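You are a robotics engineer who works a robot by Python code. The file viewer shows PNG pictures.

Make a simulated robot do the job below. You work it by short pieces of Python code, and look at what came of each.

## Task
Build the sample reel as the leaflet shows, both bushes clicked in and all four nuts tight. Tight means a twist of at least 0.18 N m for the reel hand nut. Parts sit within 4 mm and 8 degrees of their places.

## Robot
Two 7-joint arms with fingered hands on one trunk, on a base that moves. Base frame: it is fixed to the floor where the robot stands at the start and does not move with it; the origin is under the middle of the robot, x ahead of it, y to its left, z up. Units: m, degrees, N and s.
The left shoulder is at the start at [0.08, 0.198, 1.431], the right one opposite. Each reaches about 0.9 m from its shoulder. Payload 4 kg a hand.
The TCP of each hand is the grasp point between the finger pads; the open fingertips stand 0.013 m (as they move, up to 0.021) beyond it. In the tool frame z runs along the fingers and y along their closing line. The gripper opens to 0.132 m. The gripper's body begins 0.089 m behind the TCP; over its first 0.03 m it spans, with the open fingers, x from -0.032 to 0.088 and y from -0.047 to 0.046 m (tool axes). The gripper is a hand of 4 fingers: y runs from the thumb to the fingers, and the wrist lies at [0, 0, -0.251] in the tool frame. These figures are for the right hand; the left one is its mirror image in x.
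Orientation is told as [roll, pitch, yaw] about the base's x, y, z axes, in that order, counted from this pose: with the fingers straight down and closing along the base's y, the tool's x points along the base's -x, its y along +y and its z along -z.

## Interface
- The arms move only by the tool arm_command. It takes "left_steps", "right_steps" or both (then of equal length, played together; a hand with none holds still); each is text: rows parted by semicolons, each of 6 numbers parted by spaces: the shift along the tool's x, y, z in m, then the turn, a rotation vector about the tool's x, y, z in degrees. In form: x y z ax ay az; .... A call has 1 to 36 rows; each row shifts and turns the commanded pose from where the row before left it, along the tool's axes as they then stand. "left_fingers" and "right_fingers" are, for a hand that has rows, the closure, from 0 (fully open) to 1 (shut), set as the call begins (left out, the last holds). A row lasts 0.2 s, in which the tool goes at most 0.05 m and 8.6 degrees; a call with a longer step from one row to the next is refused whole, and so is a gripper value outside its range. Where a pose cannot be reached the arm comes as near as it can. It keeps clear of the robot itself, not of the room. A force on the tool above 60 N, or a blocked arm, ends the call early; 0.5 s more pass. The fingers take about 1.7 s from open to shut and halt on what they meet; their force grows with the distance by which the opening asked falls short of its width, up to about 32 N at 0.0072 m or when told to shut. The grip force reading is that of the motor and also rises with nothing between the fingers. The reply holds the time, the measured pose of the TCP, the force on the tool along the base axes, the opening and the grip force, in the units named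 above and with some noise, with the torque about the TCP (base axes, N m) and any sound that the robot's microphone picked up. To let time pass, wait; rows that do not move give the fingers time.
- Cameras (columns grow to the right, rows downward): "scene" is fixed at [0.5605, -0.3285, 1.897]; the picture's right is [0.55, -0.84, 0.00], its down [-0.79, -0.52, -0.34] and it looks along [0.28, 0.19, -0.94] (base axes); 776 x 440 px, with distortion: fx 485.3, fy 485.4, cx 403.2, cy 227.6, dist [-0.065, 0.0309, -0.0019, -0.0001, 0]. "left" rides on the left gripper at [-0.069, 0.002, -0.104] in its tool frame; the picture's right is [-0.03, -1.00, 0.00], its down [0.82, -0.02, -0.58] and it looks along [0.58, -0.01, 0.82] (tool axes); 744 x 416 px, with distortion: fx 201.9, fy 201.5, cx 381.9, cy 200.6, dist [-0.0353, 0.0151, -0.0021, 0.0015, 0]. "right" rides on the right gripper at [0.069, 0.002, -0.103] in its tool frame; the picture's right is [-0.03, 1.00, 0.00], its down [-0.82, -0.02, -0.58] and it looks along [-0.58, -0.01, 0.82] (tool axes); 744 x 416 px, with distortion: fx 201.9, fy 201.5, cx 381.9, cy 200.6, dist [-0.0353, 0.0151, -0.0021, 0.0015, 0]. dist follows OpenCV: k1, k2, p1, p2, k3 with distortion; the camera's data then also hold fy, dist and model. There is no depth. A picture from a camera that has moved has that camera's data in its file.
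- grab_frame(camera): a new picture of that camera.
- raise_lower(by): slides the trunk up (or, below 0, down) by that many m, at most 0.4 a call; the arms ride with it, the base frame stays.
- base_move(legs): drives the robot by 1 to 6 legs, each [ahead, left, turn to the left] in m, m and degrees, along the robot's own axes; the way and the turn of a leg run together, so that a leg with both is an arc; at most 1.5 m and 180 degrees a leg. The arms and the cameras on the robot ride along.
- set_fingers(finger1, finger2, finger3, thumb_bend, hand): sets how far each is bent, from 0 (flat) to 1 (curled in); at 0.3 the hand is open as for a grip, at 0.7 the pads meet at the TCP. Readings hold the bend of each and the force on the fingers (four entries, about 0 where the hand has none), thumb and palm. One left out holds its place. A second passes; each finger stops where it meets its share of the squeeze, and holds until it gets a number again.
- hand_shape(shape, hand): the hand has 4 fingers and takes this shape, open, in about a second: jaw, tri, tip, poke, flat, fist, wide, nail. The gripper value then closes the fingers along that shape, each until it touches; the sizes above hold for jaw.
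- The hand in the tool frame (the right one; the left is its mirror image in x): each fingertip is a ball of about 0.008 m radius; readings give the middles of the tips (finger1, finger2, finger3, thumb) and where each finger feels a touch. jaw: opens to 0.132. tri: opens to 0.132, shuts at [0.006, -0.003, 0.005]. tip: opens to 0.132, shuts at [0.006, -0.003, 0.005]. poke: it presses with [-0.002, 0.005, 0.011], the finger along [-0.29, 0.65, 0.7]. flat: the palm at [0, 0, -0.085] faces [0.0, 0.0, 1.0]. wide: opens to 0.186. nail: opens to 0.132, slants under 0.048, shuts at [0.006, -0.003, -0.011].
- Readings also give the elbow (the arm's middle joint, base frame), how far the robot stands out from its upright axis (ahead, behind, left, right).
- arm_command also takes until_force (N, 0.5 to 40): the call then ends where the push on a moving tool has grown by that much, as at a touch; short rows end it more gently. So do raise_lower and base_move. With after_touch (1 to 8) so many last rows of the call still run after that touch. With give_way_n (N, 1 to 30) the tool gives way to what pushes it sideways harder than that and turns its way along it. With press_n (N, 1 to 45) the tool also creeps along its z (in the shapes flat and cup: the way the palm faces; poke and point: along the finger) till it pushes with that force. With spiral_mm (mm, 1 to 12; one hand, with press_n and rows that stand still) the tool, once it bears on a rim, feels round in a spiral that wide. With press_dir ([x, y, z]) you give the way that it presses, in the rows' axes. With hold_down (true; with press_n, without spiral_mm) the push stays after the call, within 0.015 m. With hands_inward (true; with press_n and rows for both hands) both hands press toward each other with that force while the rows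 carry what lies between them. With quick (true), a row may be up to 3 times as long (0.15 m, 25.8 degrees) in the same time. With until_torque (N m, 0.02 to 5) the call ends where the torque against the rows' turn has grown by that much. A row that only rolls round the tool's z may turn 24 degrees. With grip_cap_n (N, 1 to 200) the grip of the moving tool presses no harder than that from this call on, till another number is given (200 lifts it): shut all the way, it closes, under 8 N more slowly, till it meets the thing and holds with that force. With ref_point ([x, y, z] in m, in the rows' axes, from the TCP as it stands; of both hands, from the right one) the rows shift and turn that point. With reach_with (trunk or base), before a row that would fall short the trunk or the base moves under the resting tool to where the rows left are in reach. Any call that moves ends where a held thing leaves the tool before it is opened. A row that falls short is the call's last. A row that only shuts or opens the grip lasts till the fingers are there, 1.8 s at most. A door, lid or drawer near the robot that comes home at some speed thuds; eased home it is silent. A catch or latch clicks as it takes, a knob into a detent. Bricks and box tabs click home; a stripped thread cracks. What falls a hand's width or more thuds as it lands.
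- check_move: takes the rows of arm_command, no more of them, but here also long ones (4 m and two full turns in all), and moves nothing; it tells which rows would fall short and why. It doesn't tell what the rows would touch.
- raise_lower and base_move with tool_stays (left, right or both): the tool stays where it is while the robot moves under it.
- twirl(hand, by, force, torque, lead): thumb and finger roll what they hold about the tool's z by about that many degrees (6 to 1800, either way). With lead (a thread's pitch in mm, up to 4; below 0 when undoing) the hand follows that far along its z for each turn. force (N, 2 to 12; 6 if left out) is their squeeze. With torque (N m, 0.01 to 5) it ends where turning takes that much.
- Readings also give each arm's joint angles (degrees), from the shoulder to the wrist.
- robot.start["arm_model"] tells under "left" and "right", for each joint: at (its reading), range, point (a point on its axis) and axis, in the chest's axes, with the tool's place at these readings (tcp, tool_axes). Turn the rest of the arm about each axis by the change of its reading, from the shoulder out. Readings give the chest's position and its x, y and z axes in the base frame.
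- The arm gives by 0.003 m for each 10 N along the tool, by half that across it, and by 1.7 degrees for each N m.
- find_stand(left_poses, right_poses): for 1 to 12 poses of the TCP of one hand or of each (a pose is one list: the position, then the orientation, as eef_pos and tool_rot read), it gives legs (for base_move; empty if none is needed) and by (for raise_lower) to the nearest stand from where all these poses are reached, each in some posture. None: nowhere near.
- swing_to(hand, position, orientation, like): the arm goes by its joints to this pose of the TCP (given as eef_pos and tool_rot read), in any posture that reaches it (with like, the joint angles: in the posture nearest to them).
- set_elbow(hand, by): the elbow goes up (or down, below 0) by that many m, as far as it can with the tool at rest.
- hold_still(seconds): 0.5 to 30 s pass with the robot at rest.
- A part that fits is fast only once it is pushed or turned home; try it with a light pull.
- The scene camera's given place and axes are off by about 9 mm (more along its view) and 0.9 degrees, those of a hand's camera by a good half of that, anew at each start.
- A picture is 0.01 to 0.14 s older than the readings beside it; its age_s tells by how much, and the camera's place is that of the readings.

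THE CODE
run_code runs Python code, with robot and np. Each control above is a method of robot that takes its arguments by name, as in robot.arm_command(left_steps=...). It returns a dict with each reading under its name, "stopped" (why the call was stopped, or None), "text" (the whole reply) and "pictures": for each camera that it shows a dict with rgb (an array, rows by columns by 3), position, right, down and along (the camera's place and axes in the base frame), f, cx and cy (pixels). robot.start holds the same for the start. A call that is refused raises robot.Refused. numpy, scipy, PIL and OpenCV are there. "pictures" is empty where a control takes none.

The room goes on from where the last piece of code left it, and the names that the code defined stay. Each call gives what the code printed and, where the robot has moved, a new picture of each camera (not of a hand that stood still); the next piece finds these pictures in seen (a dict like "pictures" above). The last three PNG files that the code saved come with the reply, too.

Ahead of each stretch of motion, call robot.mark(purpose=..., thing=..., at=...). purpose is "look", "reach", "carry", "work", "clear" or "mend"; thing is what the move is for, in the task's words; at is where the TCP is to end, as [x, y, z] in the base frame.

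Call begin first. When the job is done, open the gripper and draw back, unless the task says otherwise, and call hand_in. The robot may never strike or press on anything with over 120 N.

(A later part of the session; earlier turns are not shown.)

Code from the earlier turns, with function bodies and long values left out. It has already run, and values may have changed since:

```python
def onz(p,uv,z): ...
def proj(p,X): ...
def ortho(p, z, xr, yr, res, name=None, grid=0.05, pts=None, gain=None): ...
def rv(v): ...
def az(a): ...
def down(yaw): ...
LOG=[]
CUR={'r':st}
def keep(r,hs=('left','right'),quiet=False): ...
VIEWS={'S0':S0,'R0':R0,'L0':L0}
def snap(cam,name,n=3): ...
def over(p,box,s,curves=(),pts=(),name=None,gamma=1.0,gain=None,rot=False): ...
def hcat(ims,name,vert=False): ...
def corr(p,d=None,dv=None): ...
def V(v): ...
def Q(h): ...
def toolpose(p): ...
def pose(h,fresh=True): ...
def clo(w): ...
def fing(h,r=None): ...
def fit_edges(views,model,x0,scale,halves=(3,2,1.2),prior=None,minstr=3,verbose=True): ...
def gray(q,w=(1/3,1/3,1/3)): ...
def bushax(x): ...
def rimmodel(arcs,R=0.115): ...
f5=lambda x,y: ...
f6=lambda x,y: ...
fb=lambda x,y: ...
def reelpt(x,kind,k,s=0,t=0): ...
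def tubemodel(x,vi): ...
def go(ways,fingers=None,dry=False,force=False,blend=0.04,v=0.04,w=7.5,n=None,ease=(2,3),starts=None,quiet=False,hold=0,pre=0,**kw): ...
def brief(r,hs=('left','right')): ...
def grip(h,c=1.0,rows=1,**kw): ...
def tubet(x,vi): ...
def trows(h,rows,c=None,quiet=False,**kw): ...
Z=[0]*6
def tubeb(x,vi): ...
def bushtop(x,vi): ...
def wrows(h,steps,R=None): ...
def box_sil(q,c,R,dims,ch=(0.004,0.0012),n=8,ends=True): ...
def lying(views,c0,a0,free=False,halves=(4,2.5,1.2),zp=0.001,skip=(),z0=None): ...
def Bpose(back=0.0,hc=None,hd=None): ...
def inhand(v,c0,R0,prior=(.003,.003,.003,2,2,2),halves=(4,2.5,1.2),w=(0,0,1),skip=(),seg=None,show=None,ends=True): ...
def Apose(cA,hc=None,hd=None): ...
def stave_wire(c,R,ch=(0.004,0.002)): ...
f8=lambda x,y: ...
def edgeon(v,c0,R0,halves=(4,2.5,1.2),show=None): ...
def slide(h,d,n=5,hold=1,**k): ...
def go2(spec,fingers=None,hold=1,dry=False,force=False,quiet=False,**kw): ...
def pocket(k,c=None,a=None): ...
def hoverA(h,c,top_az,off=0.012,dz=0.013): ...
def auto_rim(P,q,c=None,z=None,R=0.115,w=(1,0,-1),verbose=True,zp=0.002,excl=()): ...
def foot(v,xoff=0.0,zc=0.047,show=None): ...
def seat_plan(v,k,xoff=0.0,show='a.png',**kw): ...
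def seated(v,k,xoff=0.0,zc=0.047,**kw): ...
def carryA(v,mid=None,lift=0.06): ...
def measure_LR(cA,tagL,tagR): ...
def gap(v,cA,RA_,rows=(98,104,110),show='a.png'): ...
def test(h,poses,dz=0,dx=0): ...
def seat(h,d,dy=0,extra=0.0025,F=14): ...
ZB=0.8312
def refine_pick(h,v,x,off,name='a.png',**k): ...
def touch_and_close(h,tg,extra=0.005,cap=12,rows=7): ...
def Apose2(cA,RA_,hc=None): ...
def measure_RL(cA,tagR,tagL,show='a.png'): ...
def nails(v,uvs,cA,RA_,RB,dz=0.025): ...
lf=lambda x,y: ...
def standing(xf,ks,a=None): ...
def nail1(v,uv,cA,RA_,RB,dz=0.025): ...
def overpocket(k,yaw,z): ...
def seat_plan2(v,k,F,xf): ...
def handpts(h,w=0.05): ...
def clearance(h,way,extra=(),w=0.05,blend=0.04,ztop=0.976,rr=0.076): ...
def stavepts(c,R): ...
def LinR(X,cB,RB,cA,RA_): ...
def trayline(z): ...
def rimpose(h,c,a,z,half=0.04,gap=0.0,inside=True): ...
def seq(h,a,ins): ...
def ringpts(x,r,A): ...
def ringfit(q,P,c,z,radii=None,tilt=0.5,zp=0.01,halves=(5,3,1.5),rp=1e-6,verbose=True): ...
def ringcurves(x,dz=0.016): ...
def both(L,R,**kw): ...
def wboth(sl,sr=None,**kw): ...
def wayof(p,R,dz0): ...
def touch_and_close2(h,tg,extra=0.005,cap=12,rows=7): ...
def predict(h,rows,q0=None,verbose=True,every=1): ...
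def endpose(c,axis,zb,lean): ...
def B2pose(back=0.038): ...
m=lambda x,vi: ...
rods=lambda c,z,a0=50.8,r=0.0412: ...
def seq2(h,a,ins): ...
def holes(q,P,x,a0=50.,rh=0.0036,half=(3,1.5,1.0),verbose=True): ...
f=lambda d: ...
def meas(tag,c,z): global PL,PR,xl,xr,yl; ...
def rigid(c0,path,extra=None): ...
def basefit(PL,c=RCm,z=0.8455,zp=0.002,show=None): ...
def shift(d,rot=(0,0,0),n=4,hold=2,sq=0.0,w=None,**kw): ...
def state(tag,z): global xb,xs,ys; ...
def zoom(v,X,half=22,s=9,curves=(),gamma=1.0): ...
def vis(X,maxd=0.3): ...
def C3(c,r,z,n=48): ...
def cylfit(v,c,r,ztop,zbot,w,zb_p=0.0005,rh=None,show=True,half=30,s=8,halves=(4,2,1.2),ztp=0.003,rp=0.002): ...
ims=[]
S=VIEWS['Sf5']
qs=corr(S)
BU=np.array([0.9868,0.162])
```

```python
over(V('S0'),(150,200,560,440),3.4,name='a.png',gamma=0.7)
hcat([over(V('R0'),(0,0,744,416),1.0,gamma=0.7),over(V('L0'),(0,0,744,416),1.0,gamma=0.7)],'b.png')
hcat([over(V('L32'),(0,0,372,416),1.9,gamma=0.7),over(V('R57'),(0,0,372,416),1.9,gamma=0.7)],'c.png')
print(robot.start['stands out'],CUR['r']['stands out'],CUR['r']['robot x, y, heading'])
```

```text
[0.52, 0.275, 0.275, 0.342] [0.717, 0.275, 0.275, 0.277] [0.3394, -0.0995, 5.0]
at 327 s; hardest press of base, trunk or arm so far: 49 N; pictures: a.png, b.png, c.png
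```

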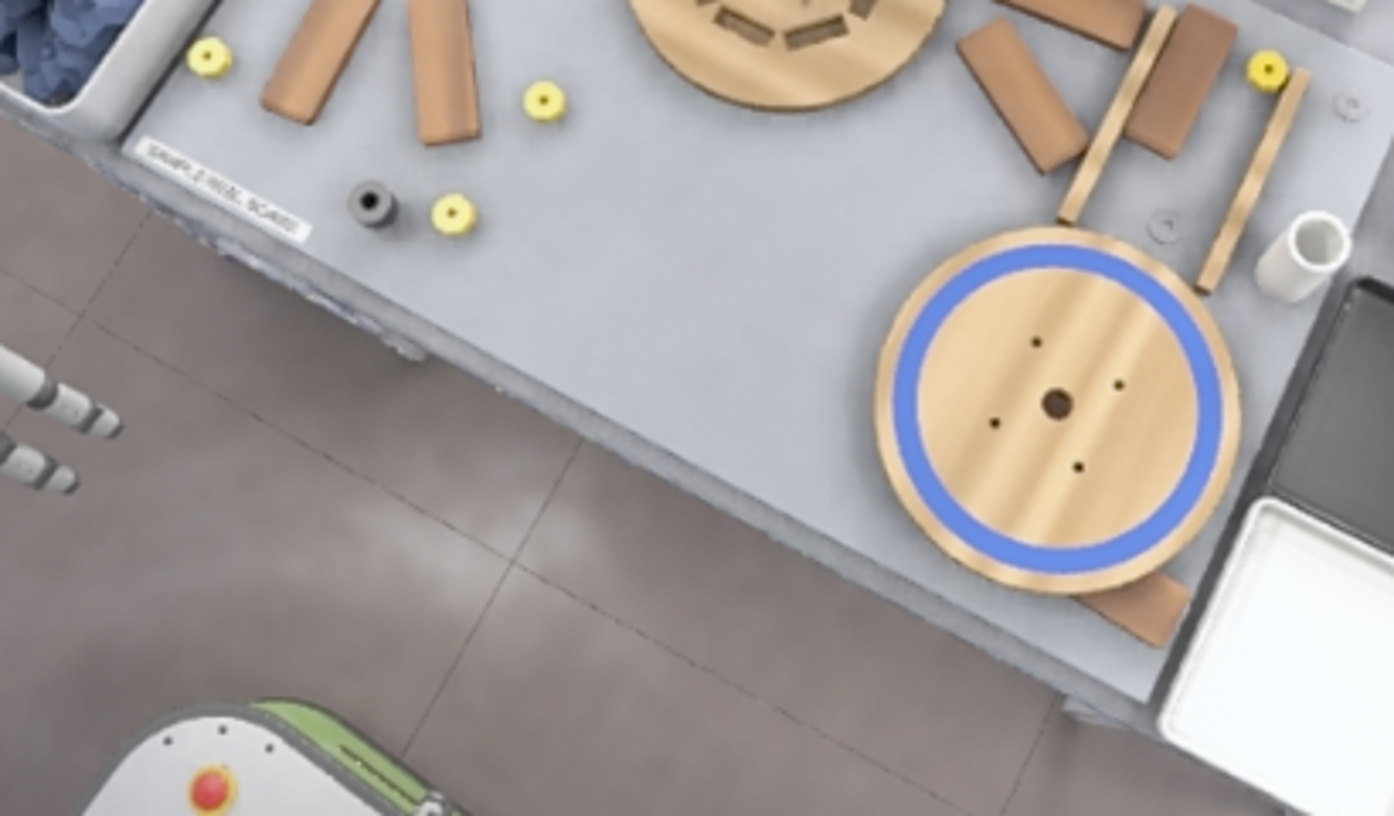

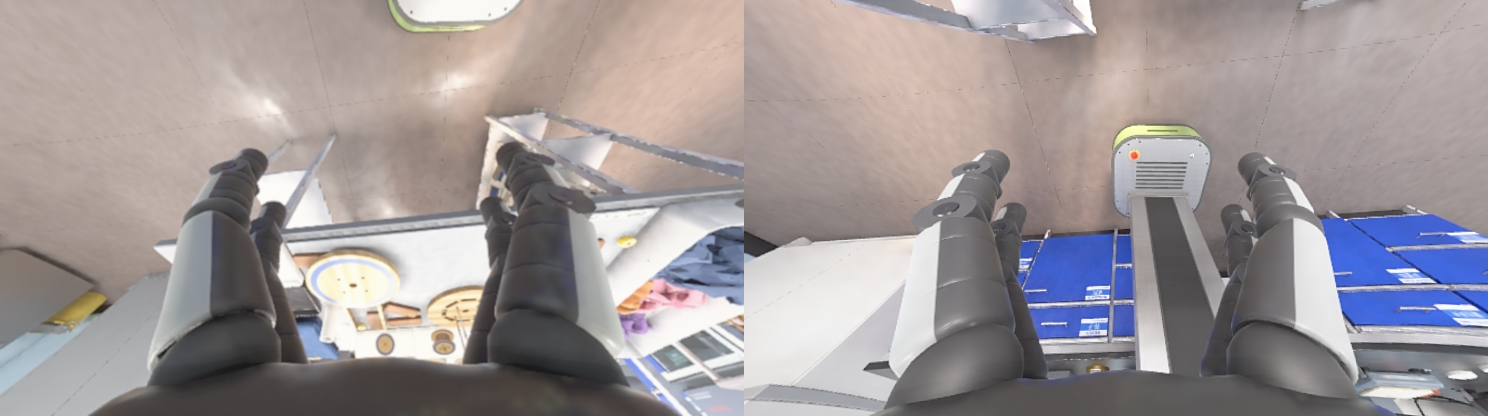

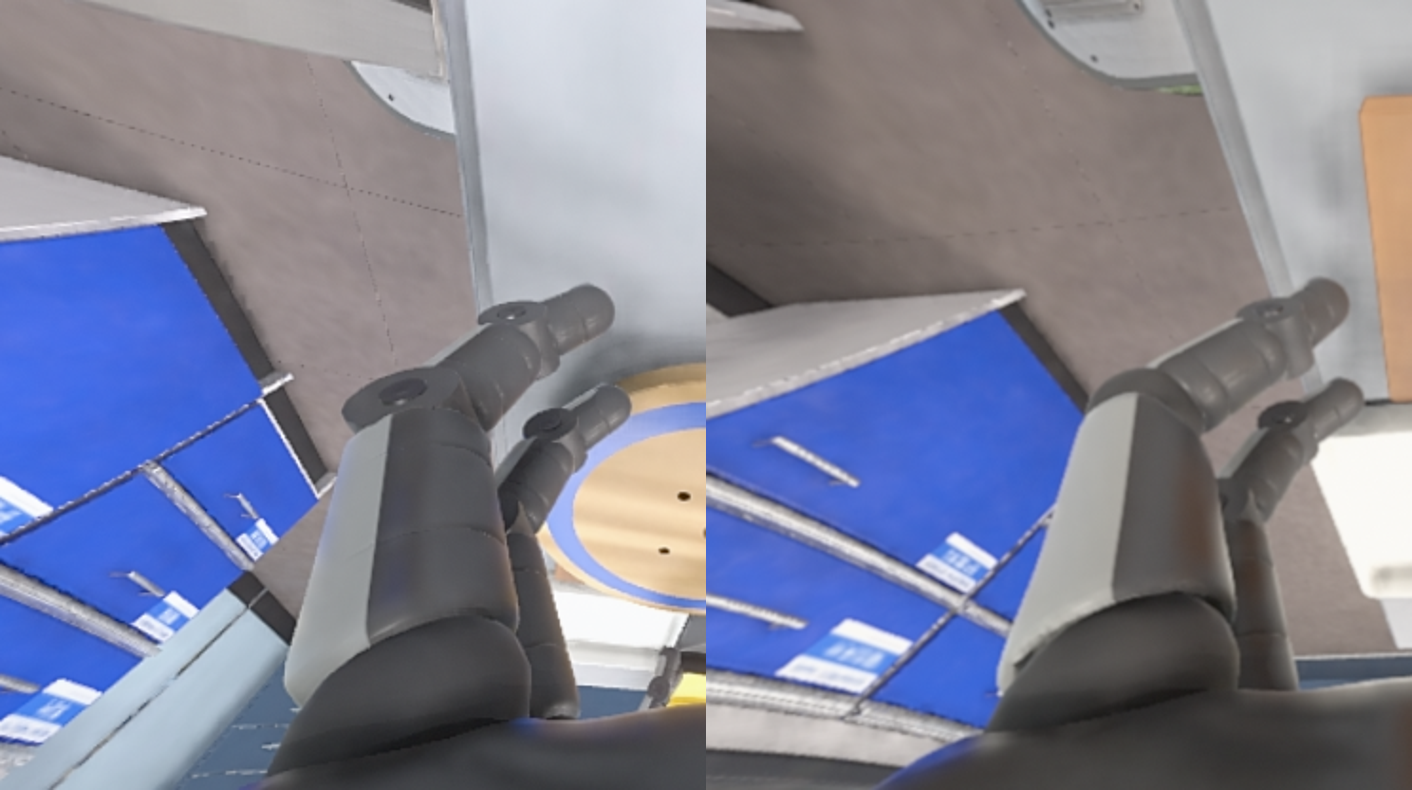

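```python
q0=V('S0')
feet=[onz(q0,np.array(u_),0.0) for u_ in((273.5,304.4),(464.7,407.4))]
bx,by,bh=CUR['r']['robot x, y, heading']; Rb_=rv([0,0,bh])
print(feet,[Rb_.T@(f_-[bx,by,0]) for f_ in feet])
qr0=V('R0'); print([Rb_.T@(onz(qr0,np.array(u_),0.0)-[bx,by,0]) for u_ in((335,136),(487,118),(290,142))])
print([Rb_.T@(onz(corr(VIEWS['S10']),np.array(u_),z)-[bx,by,0]) for u_,z in(((330,343),0.25),((385,385),0.25),((238,385),0.25))])
print([(r.get('clock'),r['robot x, y, heading']) for r in LOG[:6] if 'robot x, y, heading' in r])
```

```text
[array([0.5807, 0.2972, 0.    ]), array([ 0.6649, -0.5332,  0.    ])] [array([0.275 , 0.3741, 0.    ]), array([ 0.2865, -0.4604,  0.    ])]
[array([ 0.2923, -0.4524,  0.    ]), array([0.288 , 0.3896, 0.    ]), array([ 0.2954, -0.7202,  0.    ])]
[array([0.2464, 0.0543, 0.25  ]), array([ 0.2156, -0.1726,  0.25  ]), array([-0.0152,  0.2499,  0.25  ])]
[(3.0, [0.3395, -0.0995, 5.0]), (8.8, [0.3395, -0.0995, 5.0]), (16.8, [0.3395, -0.0995, 5.0]), (18.5, [0.3395, -0.0995, 5.0]), (19.6, [0.3394, -0.0995, 5.0]), (20.7, [0.3394, -0.0995, 5.0])]
at 327 s; hardest press of base, trunk or arm so far: 49 N; pictures: none, as the robot has not moved
```

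```python
u=az(292.2)
robot.mark(purpose='clear',thing='top flange',at=list(map(float,pose('left')[0]-0.014*u+[0,0,0.04])))
r=wboth([-0.005*u+[0,0,0.001],-0.005*u,-0.004*u+[0,0,0.003],[0,0,0.016],[0,0,0.02]],[0.005*u+[0,0,0.001],0.005*u,0.004*u+[0,0,0.003],[0,0,0.016],[0,0,0.02]])
assert not r['stopped']
robot.mark(purpose='reach',thing='red bush',at=[0.987,0.162,0.855])
r=keep(robot.base_move(legs=[[0.055,0,0]])); print(r['robot x, y, heading'])
PL=snap('left','L50',3); S=snap('scene','S11',4)
xl=ringfit(corr(PL),PL,[0.9388,-0.0188],0.9532,tilt=0.5)
```

```text
t=329.3 stopped: None
  L [0.884, 0.1087, 0.9942] [-0.6, -0.4, 111.8] F [0.0, -0.1, 0.4] M [-0.04, 0.0, 0.02] w 0.0638 g 0.1 q [-4.4, 2.1, 73.2, 35.5, 123.3, 142.7, -34.9] chest z 1.348
  R [0.9924, -0.1475, 0.9912] [0.4, 0.3, -68.2] F [-0.4, 0.1, 0.8] M [0.0, 0.0, -0.02] w 0.0641 g 0.1 q [-9.5, 32.6, 47.0, 23.3, 46.2, -128.1, 38.6] chest z 1.348
  * hardest press of base, trunk or arm so far : 49 N
  * stops so far : 1
t=331.0 stopped: None
  L [0.9432, 0.1146, 0.9937] [-0.5, -0.4, 111.9] F [0.3, -1.0, 1.0] M [0.0, -0.02, -0.01] w 0.0639 g 0.1 q [-4.4, 2.0, 73.4, 35.6, 123.3, 142.8, -34.9] chest z 1.3478
  R [1.0497, -0.142, 0.99] [0.3, 0.3, -68.1] F [-0.2, 1.1, 0.0] M [0.02, -0.03, 0.0] w 0.0641 g 0.1 q [-9.5, 32.4, 47.3, 23.3, 46.3, -128.3, 38.7] chest z 1.3478
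  * hardest press of base, trunk or arm so far : 49 N
  * stops so far : 1
[0.3967, -0.0985, 5.4]
fit [ 0.9366 -0.0195  0.9552  0.0032 -0.391   0.0883  0.1041] n 207 med px 0.04
  arcs [(np.float64(2.0), np.float64(98.0)), (np.float64(256.0), np.float64(356.0))]
at 331 s; hardest press of base, trunk or arm so far: 49 N; pictures: scene, right, left
```

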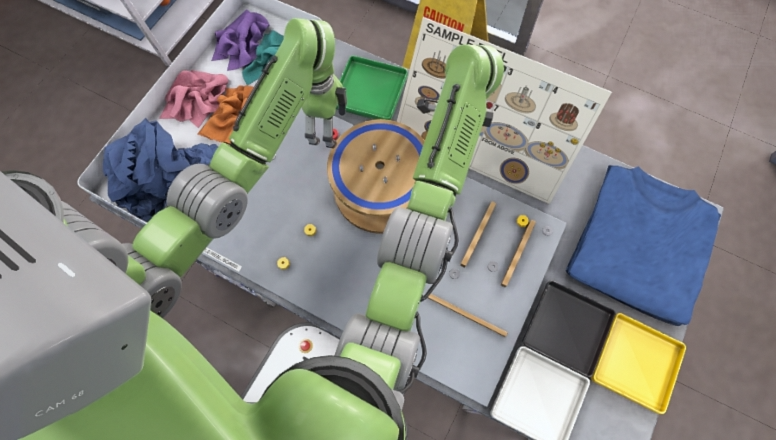

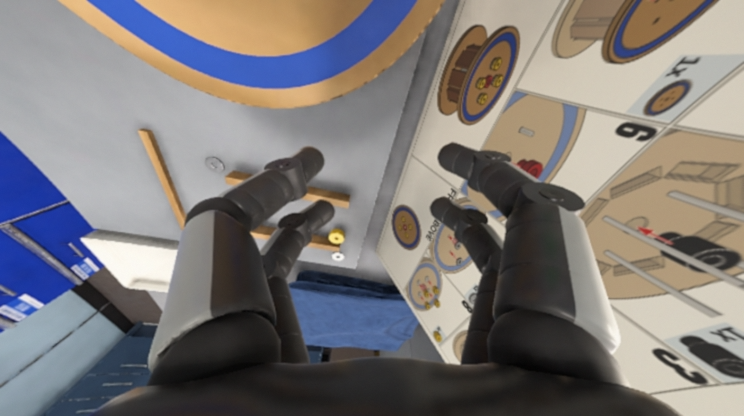

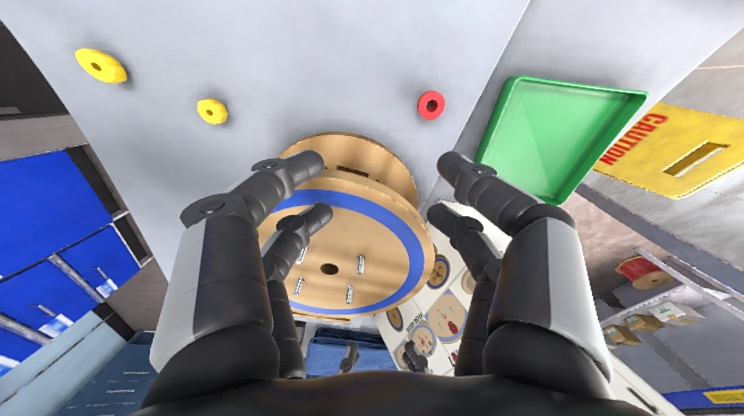

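```python
r=keep(robot.hand_shape(shape='nail',hand='right'),hs=('right',)); fing('right')
W4=np.array([0.853,-0.2735]); Rw=down(-175)
pl,Rl=pose('left'); pr,Rr=pose('right')
hb=np.r_[BU,0.882]; Rb=down(70)
wl=[(np.r_[BU+[-0.003,0.008],0.985],down(78)),(hb+[0,0.003,0.03],Rb),(hb,Rb)]
hw=np.r_[W4,0.872]-Rw@np.array([0.018,0,0])
wr=[(np.array([0.97,-0.235,0.975]),down(-105)),(hw+[0.01,0,0.035],down(-168)),(hw,Rw)]
spec={'left':dict(way=wl,blend=0.02,v=0.025),'right':dict(way=wr)}
rows=go2(spec,dry=True); print(predict('right',rows['right'],verbose=False),predict('left',rows['left'],verbose=False))
print(clearance('left',wl,w=0.04,rr=0.115,ztop=0.955,blend=0.02),clearance('right',wr,w=0.09,rr=0.115,ztop=0.955))
```

```text
t=331.9 stopped: None
  R [1.0467, -0.1427, 0.9909] [0.7, 0.3, -68.3] F [0.2, 0.2, 0.7] M [0.0, 0.01, 0.02] w 0.1309 g 0.0 q [-9.5, 32.5, 47.2, 23.3, 46.3, -128.2, 38.6] chest z 1.3477
  * hardest press of base, trunk or arm so far : 49 N
  * stops so far : 1
  tips [[0.0178, 0.0728, 0.0054], [-0.0186, 0.0734, 0.0062], [-0.019, -0.0735, 0.0061], [0.0175, -0.0746, 0.0049]] bend [0.31, 0.31, 0.31, 0.31] ff [0.1, 0.0, 0.1, 0.1, 0.1, 0.1]
rows 18 every row is in reach
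(array([-0.036,  0.113,  0.342]), array([   3.0906,  -42.7916,   90.6377,   46.0056,   38.1613, -114.7171,  124.9498])) (array([0.087, 0.259, 0.479]), array([  1.0629,  18.8956,  47.8794,  25.9993, 142.8361, 113.2824, -63.311 ]))
(np.float64(0.0236), np.float64(0.869)) (np.float64(0.0257), np.float64(0.859))
at 332 s; hardest press of base, trunk or arm so far: 49 N; pictures: scene, right, left
```

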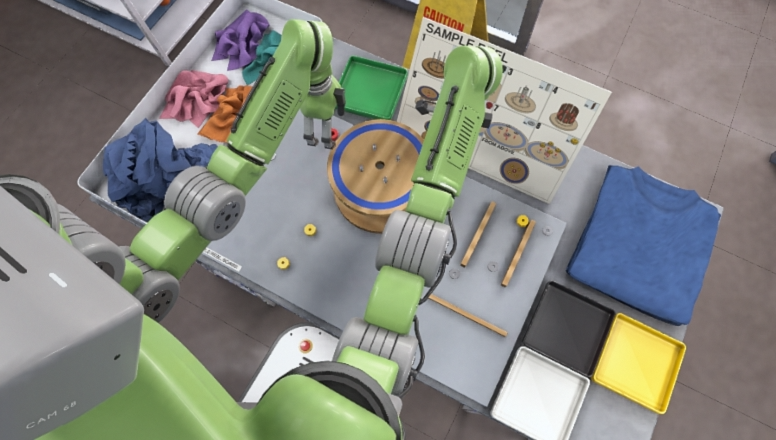

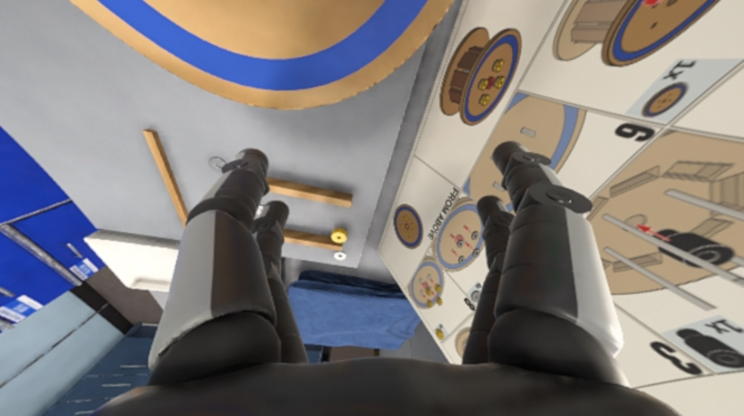

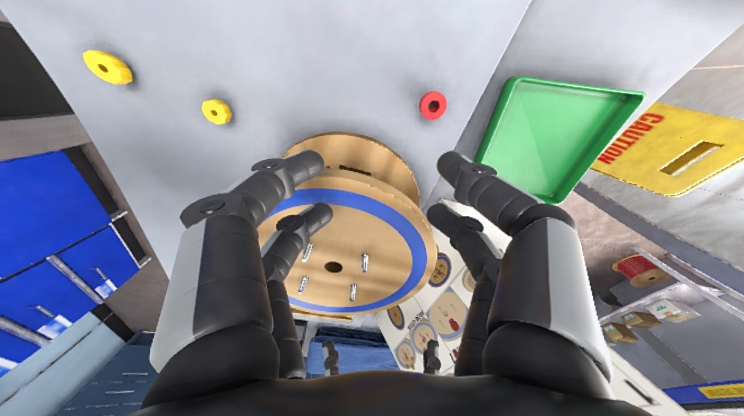

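```python
WR=np.array([1.060,-0.404]); Rw=down(-85)
hw=np.r_[WR,0.868]-Rw@np.array([0.018,0,0])
wr=[(np.array([1.05,-0.36,0.95]),down(-80)),(hw+[0,0,0.035],Rw),(hw,Rw)]
spec={'left':dict(way=wl,blend=0.02,v=0.025),'right':dict(way=wr,blend=0.03)}
rows=go2(spec,dry=True); print(predict('right',rows['right'],verbose=False))
robot.mark(purpose='reach',thing='red bush',at=[0.987,0.162,0.855])
r=go2(spec,fingers={'left':clo(0.028),'right':clo(0.034)}); assert not r['stopped']
fing('left'); fing('right')
PL=snap('left','L51',4); PR=snap('right','R71',4)
over(corr(PL),(300,90,470,270),5,name='a.png'); over(corr(PR),(270,60,500,270),5,name='b.png')
```

```text
rows 12 every row is in reach
(array([0.154, 0.325, 0.554]), array([  18.4445,   44.3295,   17.5785,   23.409 ,   32.288 , -102.7625,   13.6398]))
t=335.3 stopped: None
  L [0.989, 0.1631, 0.8808] [0.2, -0.2, 70.1] F [0.7, 0.2, 0.0] M [-0.01, -0.01, -0.01] w 0.0291 g 0.0 q [1.1, 19.2, 49.5, 23.6, 143.0, 112.5, -62.9] chest z 1.3436
  R [1.0646, -0.423, 0.8645] [0.1, -0.2, -84.7] F [-0.1, 0.2, 0.2] M [-0.03, 0.04, -0.03] w 0.0337 g 0.1 q [18.4, 44.3, 19.0, 21.9, 31.8, -102.3, 13.3] chest z 1.3436
  * hardest press of base, trunk or arm so far : 49 N
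  * stops so far : 1
    left rows 12 at [0.9887 0.164  0.881 ] miss mm [ 1.9  2.  -1. ] deg [0.21 0.12 0.29]
    right rows 12 at [ 1.0632 -0.4233  0.8664] miss mm [ 1.6 -1.4 -1.6] deg [-0.11 -0.03  0.16]
  tips [[-0.0175, 0.022, 0.0055], [0.0179, 0.0225, 0.0046], [0.0169, -0.0222, 0.0051], [-0.0194, -0.0223, 0.0053]] bend [0.62, 0.62, 0.62, 0.61] ff [0.1, 0.1, 0.0, 0.0, 0.0, 0.1]
  tips [[0.0176, 0.0239, -0.0112], [-0.018, 0.0255, -0.0108], [-0.018, -0.0249, -0.0109], [0.019, -0.0248, -0.0104]] bend [0.64, 0.64, 0.65, 0.48] ff [0.0, 0.0, 0.1, 0.0, 0.1, 0.0]
at 335 s; hardest press of base, trunk or arm so far: 49 N; pictures: scene, right, left, a.png, b.png
```

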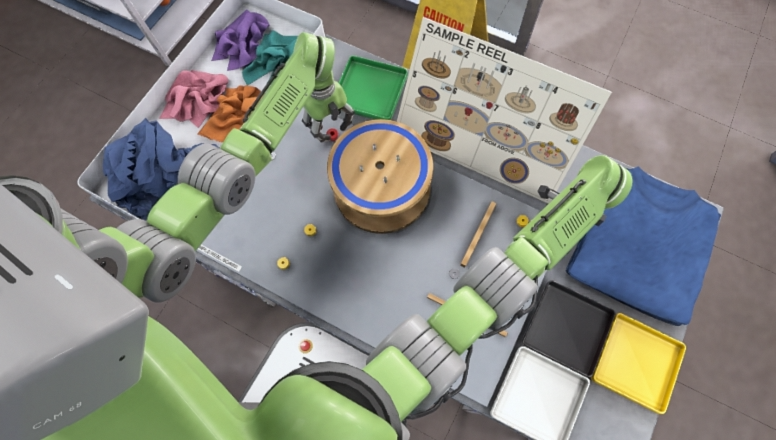

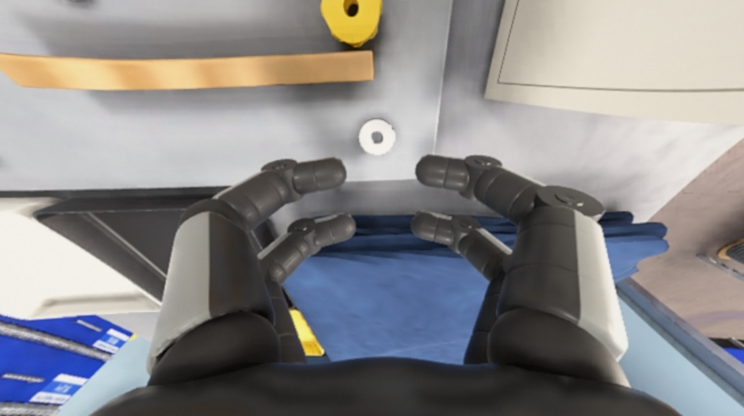

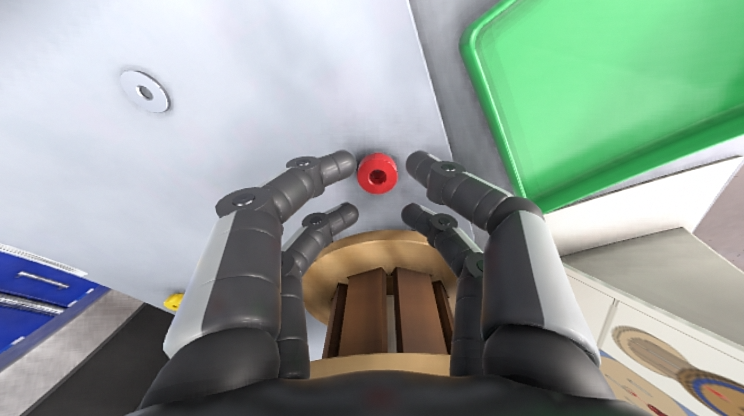

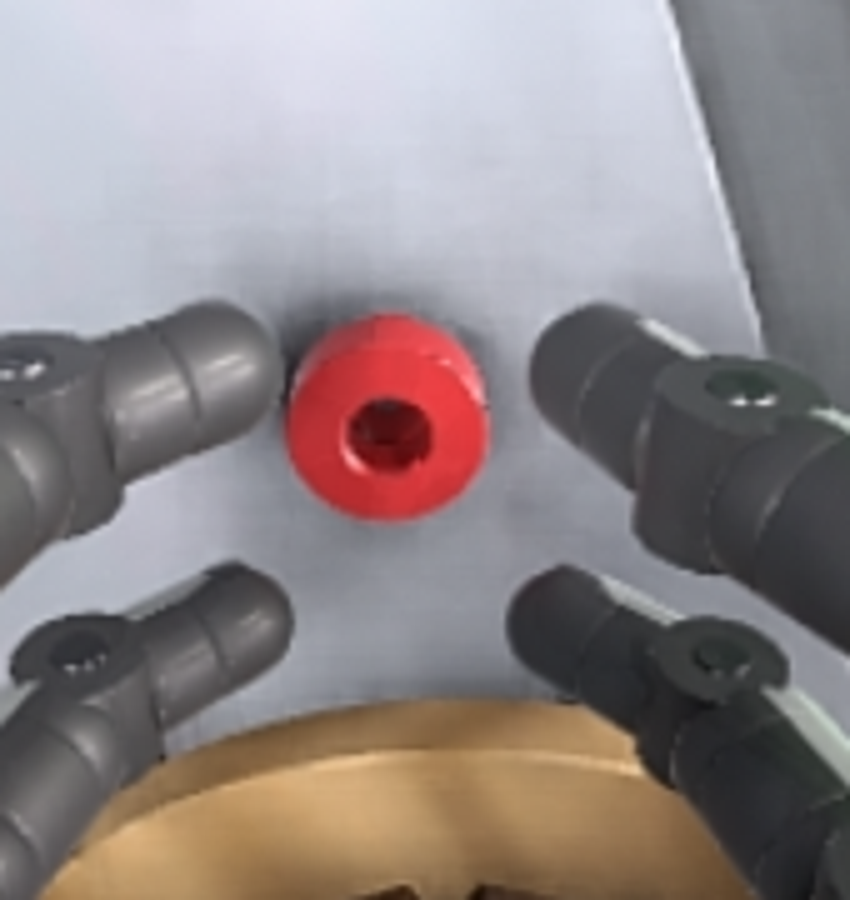

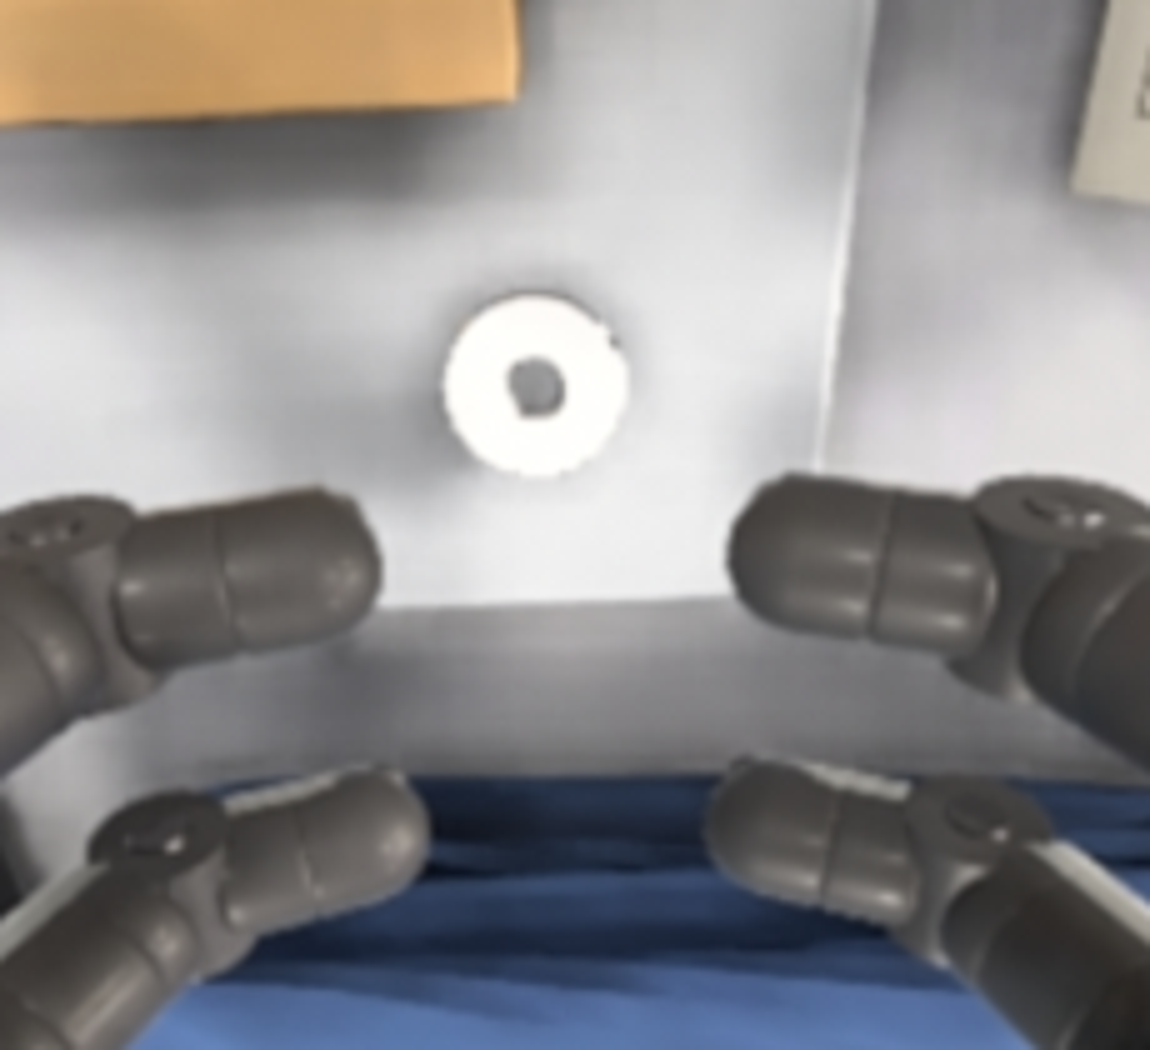

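```python
x,im=cylfit('L51',BU,0.0145,0.851,0.8413,(1,-0.5,-0.5),zb_p=0.002,ztp=0.0015,rh=0.006,half=30,s=9,halves=(5,2.5,1.2),rp=0.0001)
p,R=toolpose(PL); print('bush in tool',R.T@(np.r_[x[:2],x[3]]-p),p); xbu=x
def washfit(v,c,z,r=0.012,rp=0.001,zp=0.0003,rh=0.004,halves=(6,3,1.5),half=30,s=9,q=None,arc=(0,360)):
    P=VIEWS[v]; q=V(v) if q is None else q; g=gray(P,(0.33,0.33,0.33)); A=np.arange(arc[0],arc[1],8.)
    m=lambda x,vi:[(np.array([x[:3]+x[3]*az(a) for a in A]),0),(C3(x,x[4],x[2],24),0)]
    x=fit_edges([(q,g)],m,np.r_[c[:2],z,r,rh],[.001]*5,halves=halves,prior=[.01,.01,zp,rp,.001])
    u_=proj(q,x[:3]); return x,over(q,(u_[0]-half,u_[1]-half,u_[0]+half,u_[1]+half),s,[c for c,s_ in m(x,0)])
c=onz(V('R71'),np.array([270+535/5,60+385/5]),ZB+0.0045)
xw,im2=washfit('R71',c,ZB+0.0045); p,R=toolpose(PR); print('washer in tool',R.T@(xw[:3]-p),p)
c=onz(V('L51'),np.array([146,92]),ZB+0.001); xwl,im3=washfit('L51',c,ZB+0.001,half=40,s=6.75)
hcat([im,im2,im3],'a.png')
```

```text
fit [0.9856 0.1618 0.0145 0.8517 0.8422 0.006 ] n 90 med px 0.18
bush in tool [0.0031 0.0021 0.0293] [0.9887 0.164  0.881 ]
fit [ 1.059  -0.4018  0.8357  0.0118  0.004 ] n 75 med px 0.15
washer in tool [ 0.0218 -0.0022  0.0307] [ 1.0632 -0.4233  0.8664]
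fit [0.8579 0.261  0.8322 0.0119 0.0039] n 70 med px 0.23
at 335 s; hardest press of base, trunk or arm so far: 49 N; pictures: a.png
```

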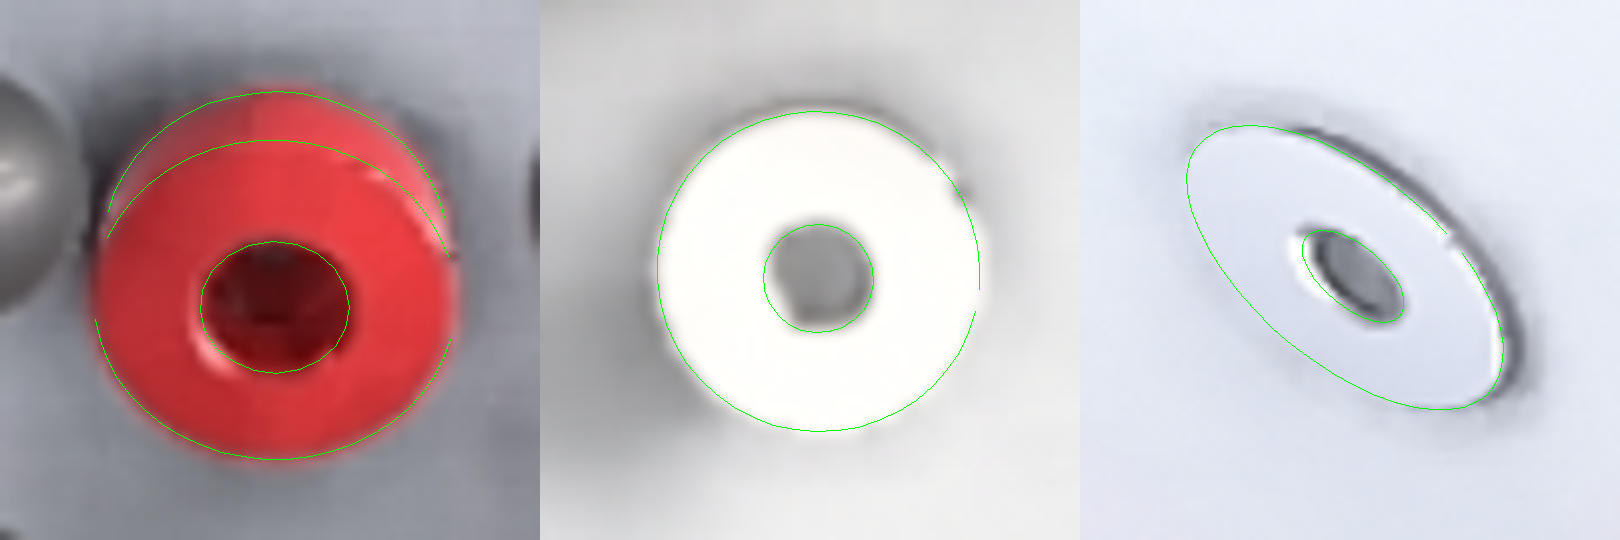

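```python
def trel(d,w=(0.2,0.3,0.28,0.15,0.07),lat=(0.45,0.4,0.15,0,0),rot=0.0):
    return [np.array([d[0]*a,d[1]*a,d[2]*b,0,0,rot*a]) for a,b in zip(lat,w)]
r=both(trel([0.0031,0.0021,0.0273])+[Z],trel([0.0038,-0.0022,0.027])+[Z])
PL=snap('left','L52',3); PR=snap('right','R72',3)
x,im=cylfit('L52',xbu[:2],0.0145,xbu[3],xbu[4],(1,-0.5,-0.5),zb_p=0.002,ztp=0.0015,rh=0.006,half=60,s=5,halves=(4,2.5,1.2),rp=0.0001)
p,R=toolpose(PL); bt=R.T@(np.r_[x[:2],x[3]]-p); print('bush in tool',bt,p)
xw,im2=washfit('R72',xw[:2],xw[2],r=0.0118,rp=0.0001,zp=0.0015,half=60,s=5); p,R=toolpose(PR); wt=R.T@(xw[:3]-p); print('washer in tool',wt,p)
hcat([im,im2],'a.png')
```

```text
t=336.7 stopped: None
  L [0.9854, 0.1608, 0.8552] [0.1, -0.2, 70.1] F [-0.5, -0.6, 0.0] M [0.01, -0.01, -0.02] w 0.0291 g 0.1 q [0.9, 19.5, 45.4, 24.3, 145.2, 108.2, -60.4] chest z 1.3436
  R [1.063, -0.4187, 0.8403] [0.1, 0.0, -84.9] F [0.9, 1.0, 0.4] M [0.02, -0.01, 0.01] w 0.0337 g 0.0 q [18.0, 46.5, 13.6, 20.9, 29.4, -96.8, 11.2] chest z 1.3436
  * hardest press of base, trunk or arm so far : 49 N
  * stops so far : 1
fit [0.9858 0.1598 0.0145 0.8529 0.8434 0.0061] n 89 med px 0.20
bush in tool [0.0002 0.0001 0.0017] [0.986  0.16   0.8546]
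fit [ 1.0589 -0.4019  0.837   0.0118  0.0039] n 75 med px 0.17
washer in tool [ 0.017  -0.0008  0.0045] [ 1.0612 -0.4187  0.8415]
at 337 s; hardest press of base, trunk or arm so far: 49 N; pictures: scene, right, left, a.png
```

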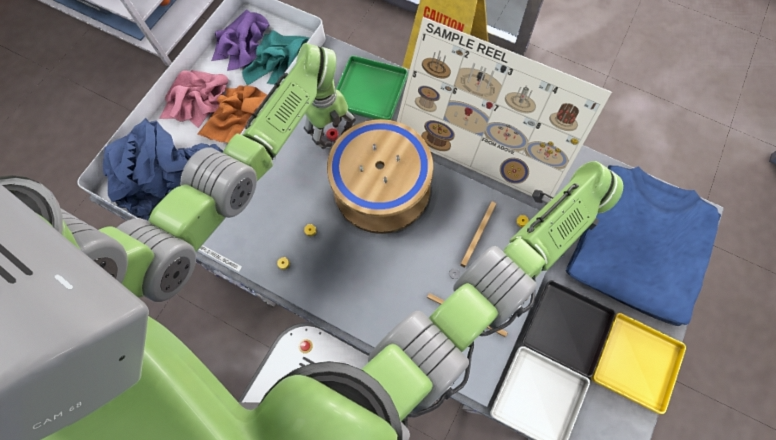

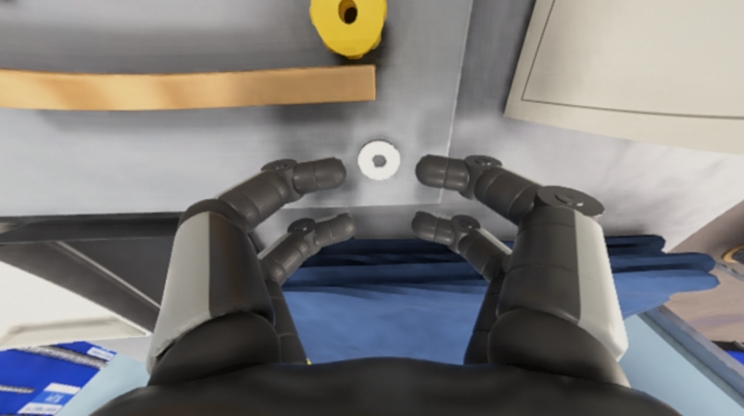

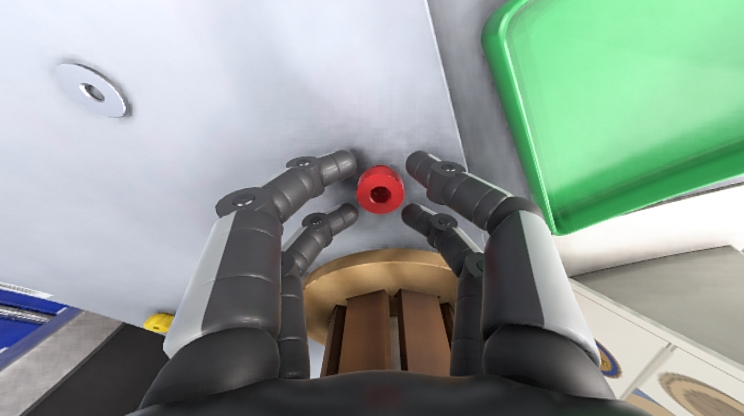

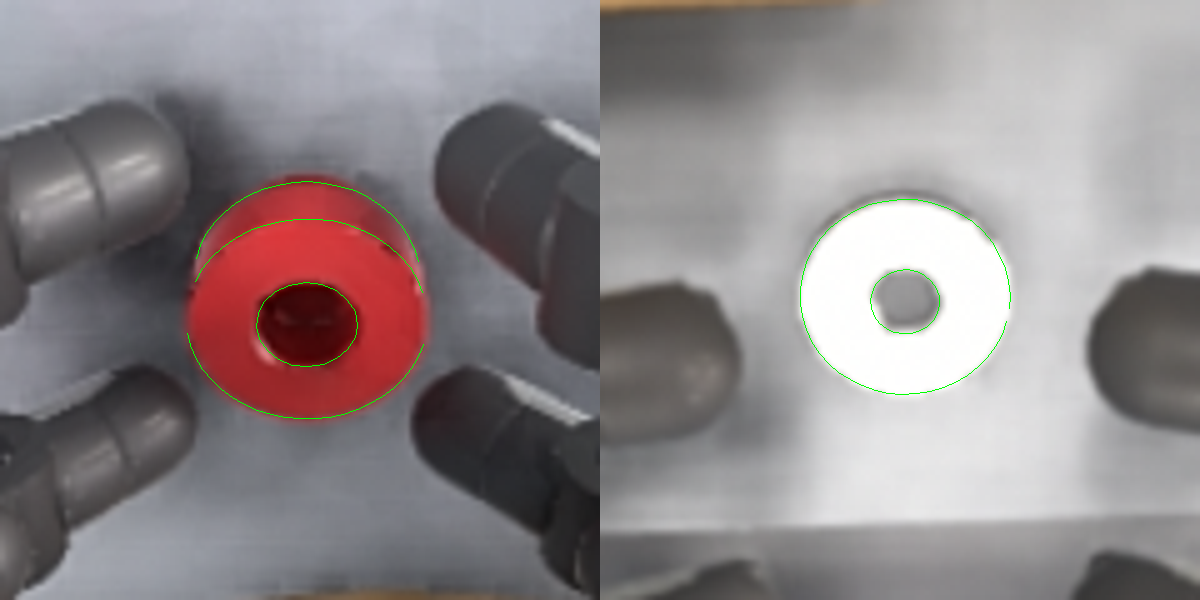

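```python
r=trows('left',[Z]*6,c=1.0,grip_cap_n=12)
PL=snap('left','L53',3)
x,im=cylfit('L53',x[:2],0.0145,x[3],x[4],(1,-0.5,-0.5),zb_p=0.002,ztp=0.0005,rh=0.006,half=50,s=9,halves=(3,2,1.2),rp=0.0001); im.save('a.png')
p,R=toolpose(PL); bt=R.T@(np.r_[x[:2],x[3]]-p); print('bush in tool',bt,p)
```

```text
t=339.4 stopped: None
  L [0.9853, 0.1609, 0.855] [0.2, -0.2, 70.1] F [-0.1, 0.9, -1.1] M [0.04, 0.03, 0.01] w 0.0 g 8.5 q [0.9, 19.5, 45.4, 24.3, 145.2, 108.2, -60.5] chest z 1.3436
  * left_mean force : [0.09, -0.16, 0.28]
  * left_touch : [[-0.0158, 0.0026, 0.003], [0.0152, 0.0007, 0.0019], [0.0156, -0.0019, 0.0026], None]
  * hardest press of base, trunk or arm so far : 49 N
  * stops so far : 1
  tips [[-0.0179, 0.004, 0.0033], [0.0174, 0.0018, 0.0019], [0.0178, -0.0049, 0.0041], [-0.0199, -0.0004, 0.0029]] bend [0.72, 0.73, 0.72, 0.7] ff [21.2, 17.5, 15.3, 0.0, 0.0, 0.0]
fit [0.9867 0.1589 0.0147 0.8531 0.8438 0.006 ] n 58 med px 0.37
bush in tool [ 0.0008 -0.0011  0.0015] [0.9859 0.1601 0.8545]
at 339 s; hardest press of base, trunk or arm so far: 49 N; pictures: scene, left, a.png
```

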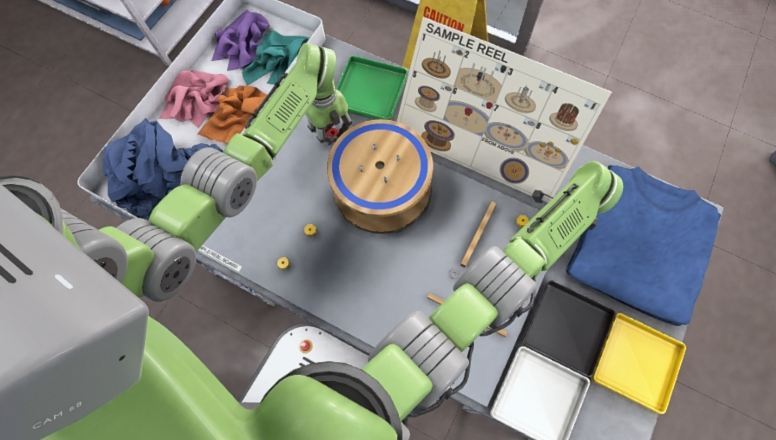

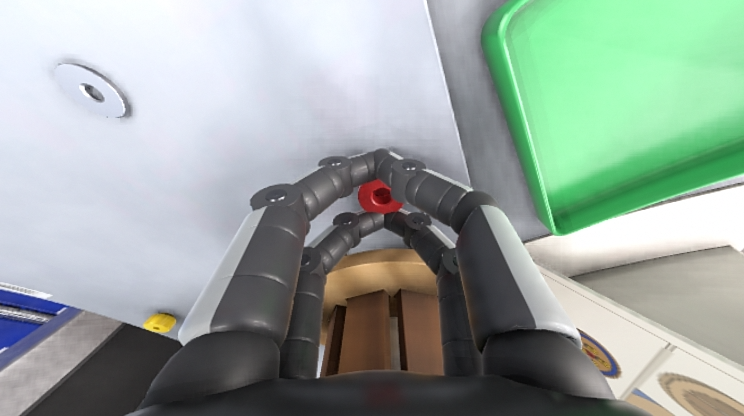

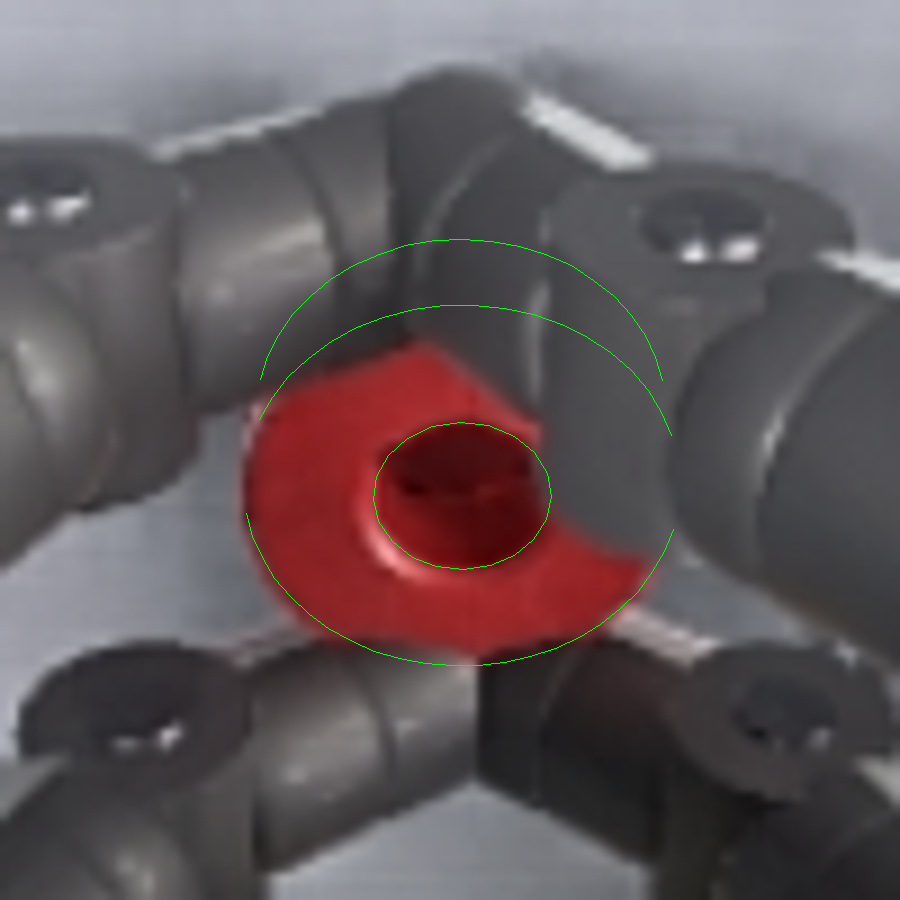

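```python
r=trows('left',[Z]*4,c=clo(0.0035))
PL=snap('left','L53',3)
x,im=cylfit('L53',x[:2],0.0145,x[3],x[4],(1,-0.5,-0.5),zb_p=0.002,ztp=0.0005,rh=0.006,half=50,s=9,halves=(3,2,1.2),rp=0.0001); im.save('a.png')
p,R=toolpose(PL); bt=R.T@(np.r_[x[:2],x[3]]-p); print('bush in tool',bt,p)
```

```text
t=341.1 stopped: None
  L [0.9852, 0.1607, 0.8557] [0.2, -0.2, 70.1] F [0.4, -0.4, 1.4] M [0.01, 0.0, -0.02] w 0.0036 g 0.0 q [0.9, 19.5, 45.4, 24.3, 145.2, 108.3, -60.5] chest z 1.3436
  * left_mean force : [0.32, -0.13, 0.74]
  * left_touch : [[-0.0128, 0.0091, 0.0053], [0.0122, 0.0088, 0.0061], None, None]
  * hardest press of base, trunk or arm so far : 49 N
  * stops so far : 1
  tips [[-0.018, 0.0102, 0.005], [0.0176, 0.0114, 0.0054], [0.0179, -0.0102, 0.0049], [-0.0194, -0.01, 0.004]] bend [0.68, 0.68, 0.69, 0.69] ff [8.8, 8.5, 0.0, 0.1, 0.0, 0.0]
fit [0.9848 0.1599 0.0147 0.8532 0.8526 0.0087] n 65 med px 0.63
bush in tool [0.0002 0.0009 0.0019] [0.9857 0.1598 0.8551]
at 341 s; hardest press of base, trunk or arm so far: 49 N; pictures: scene, left, a.png
```

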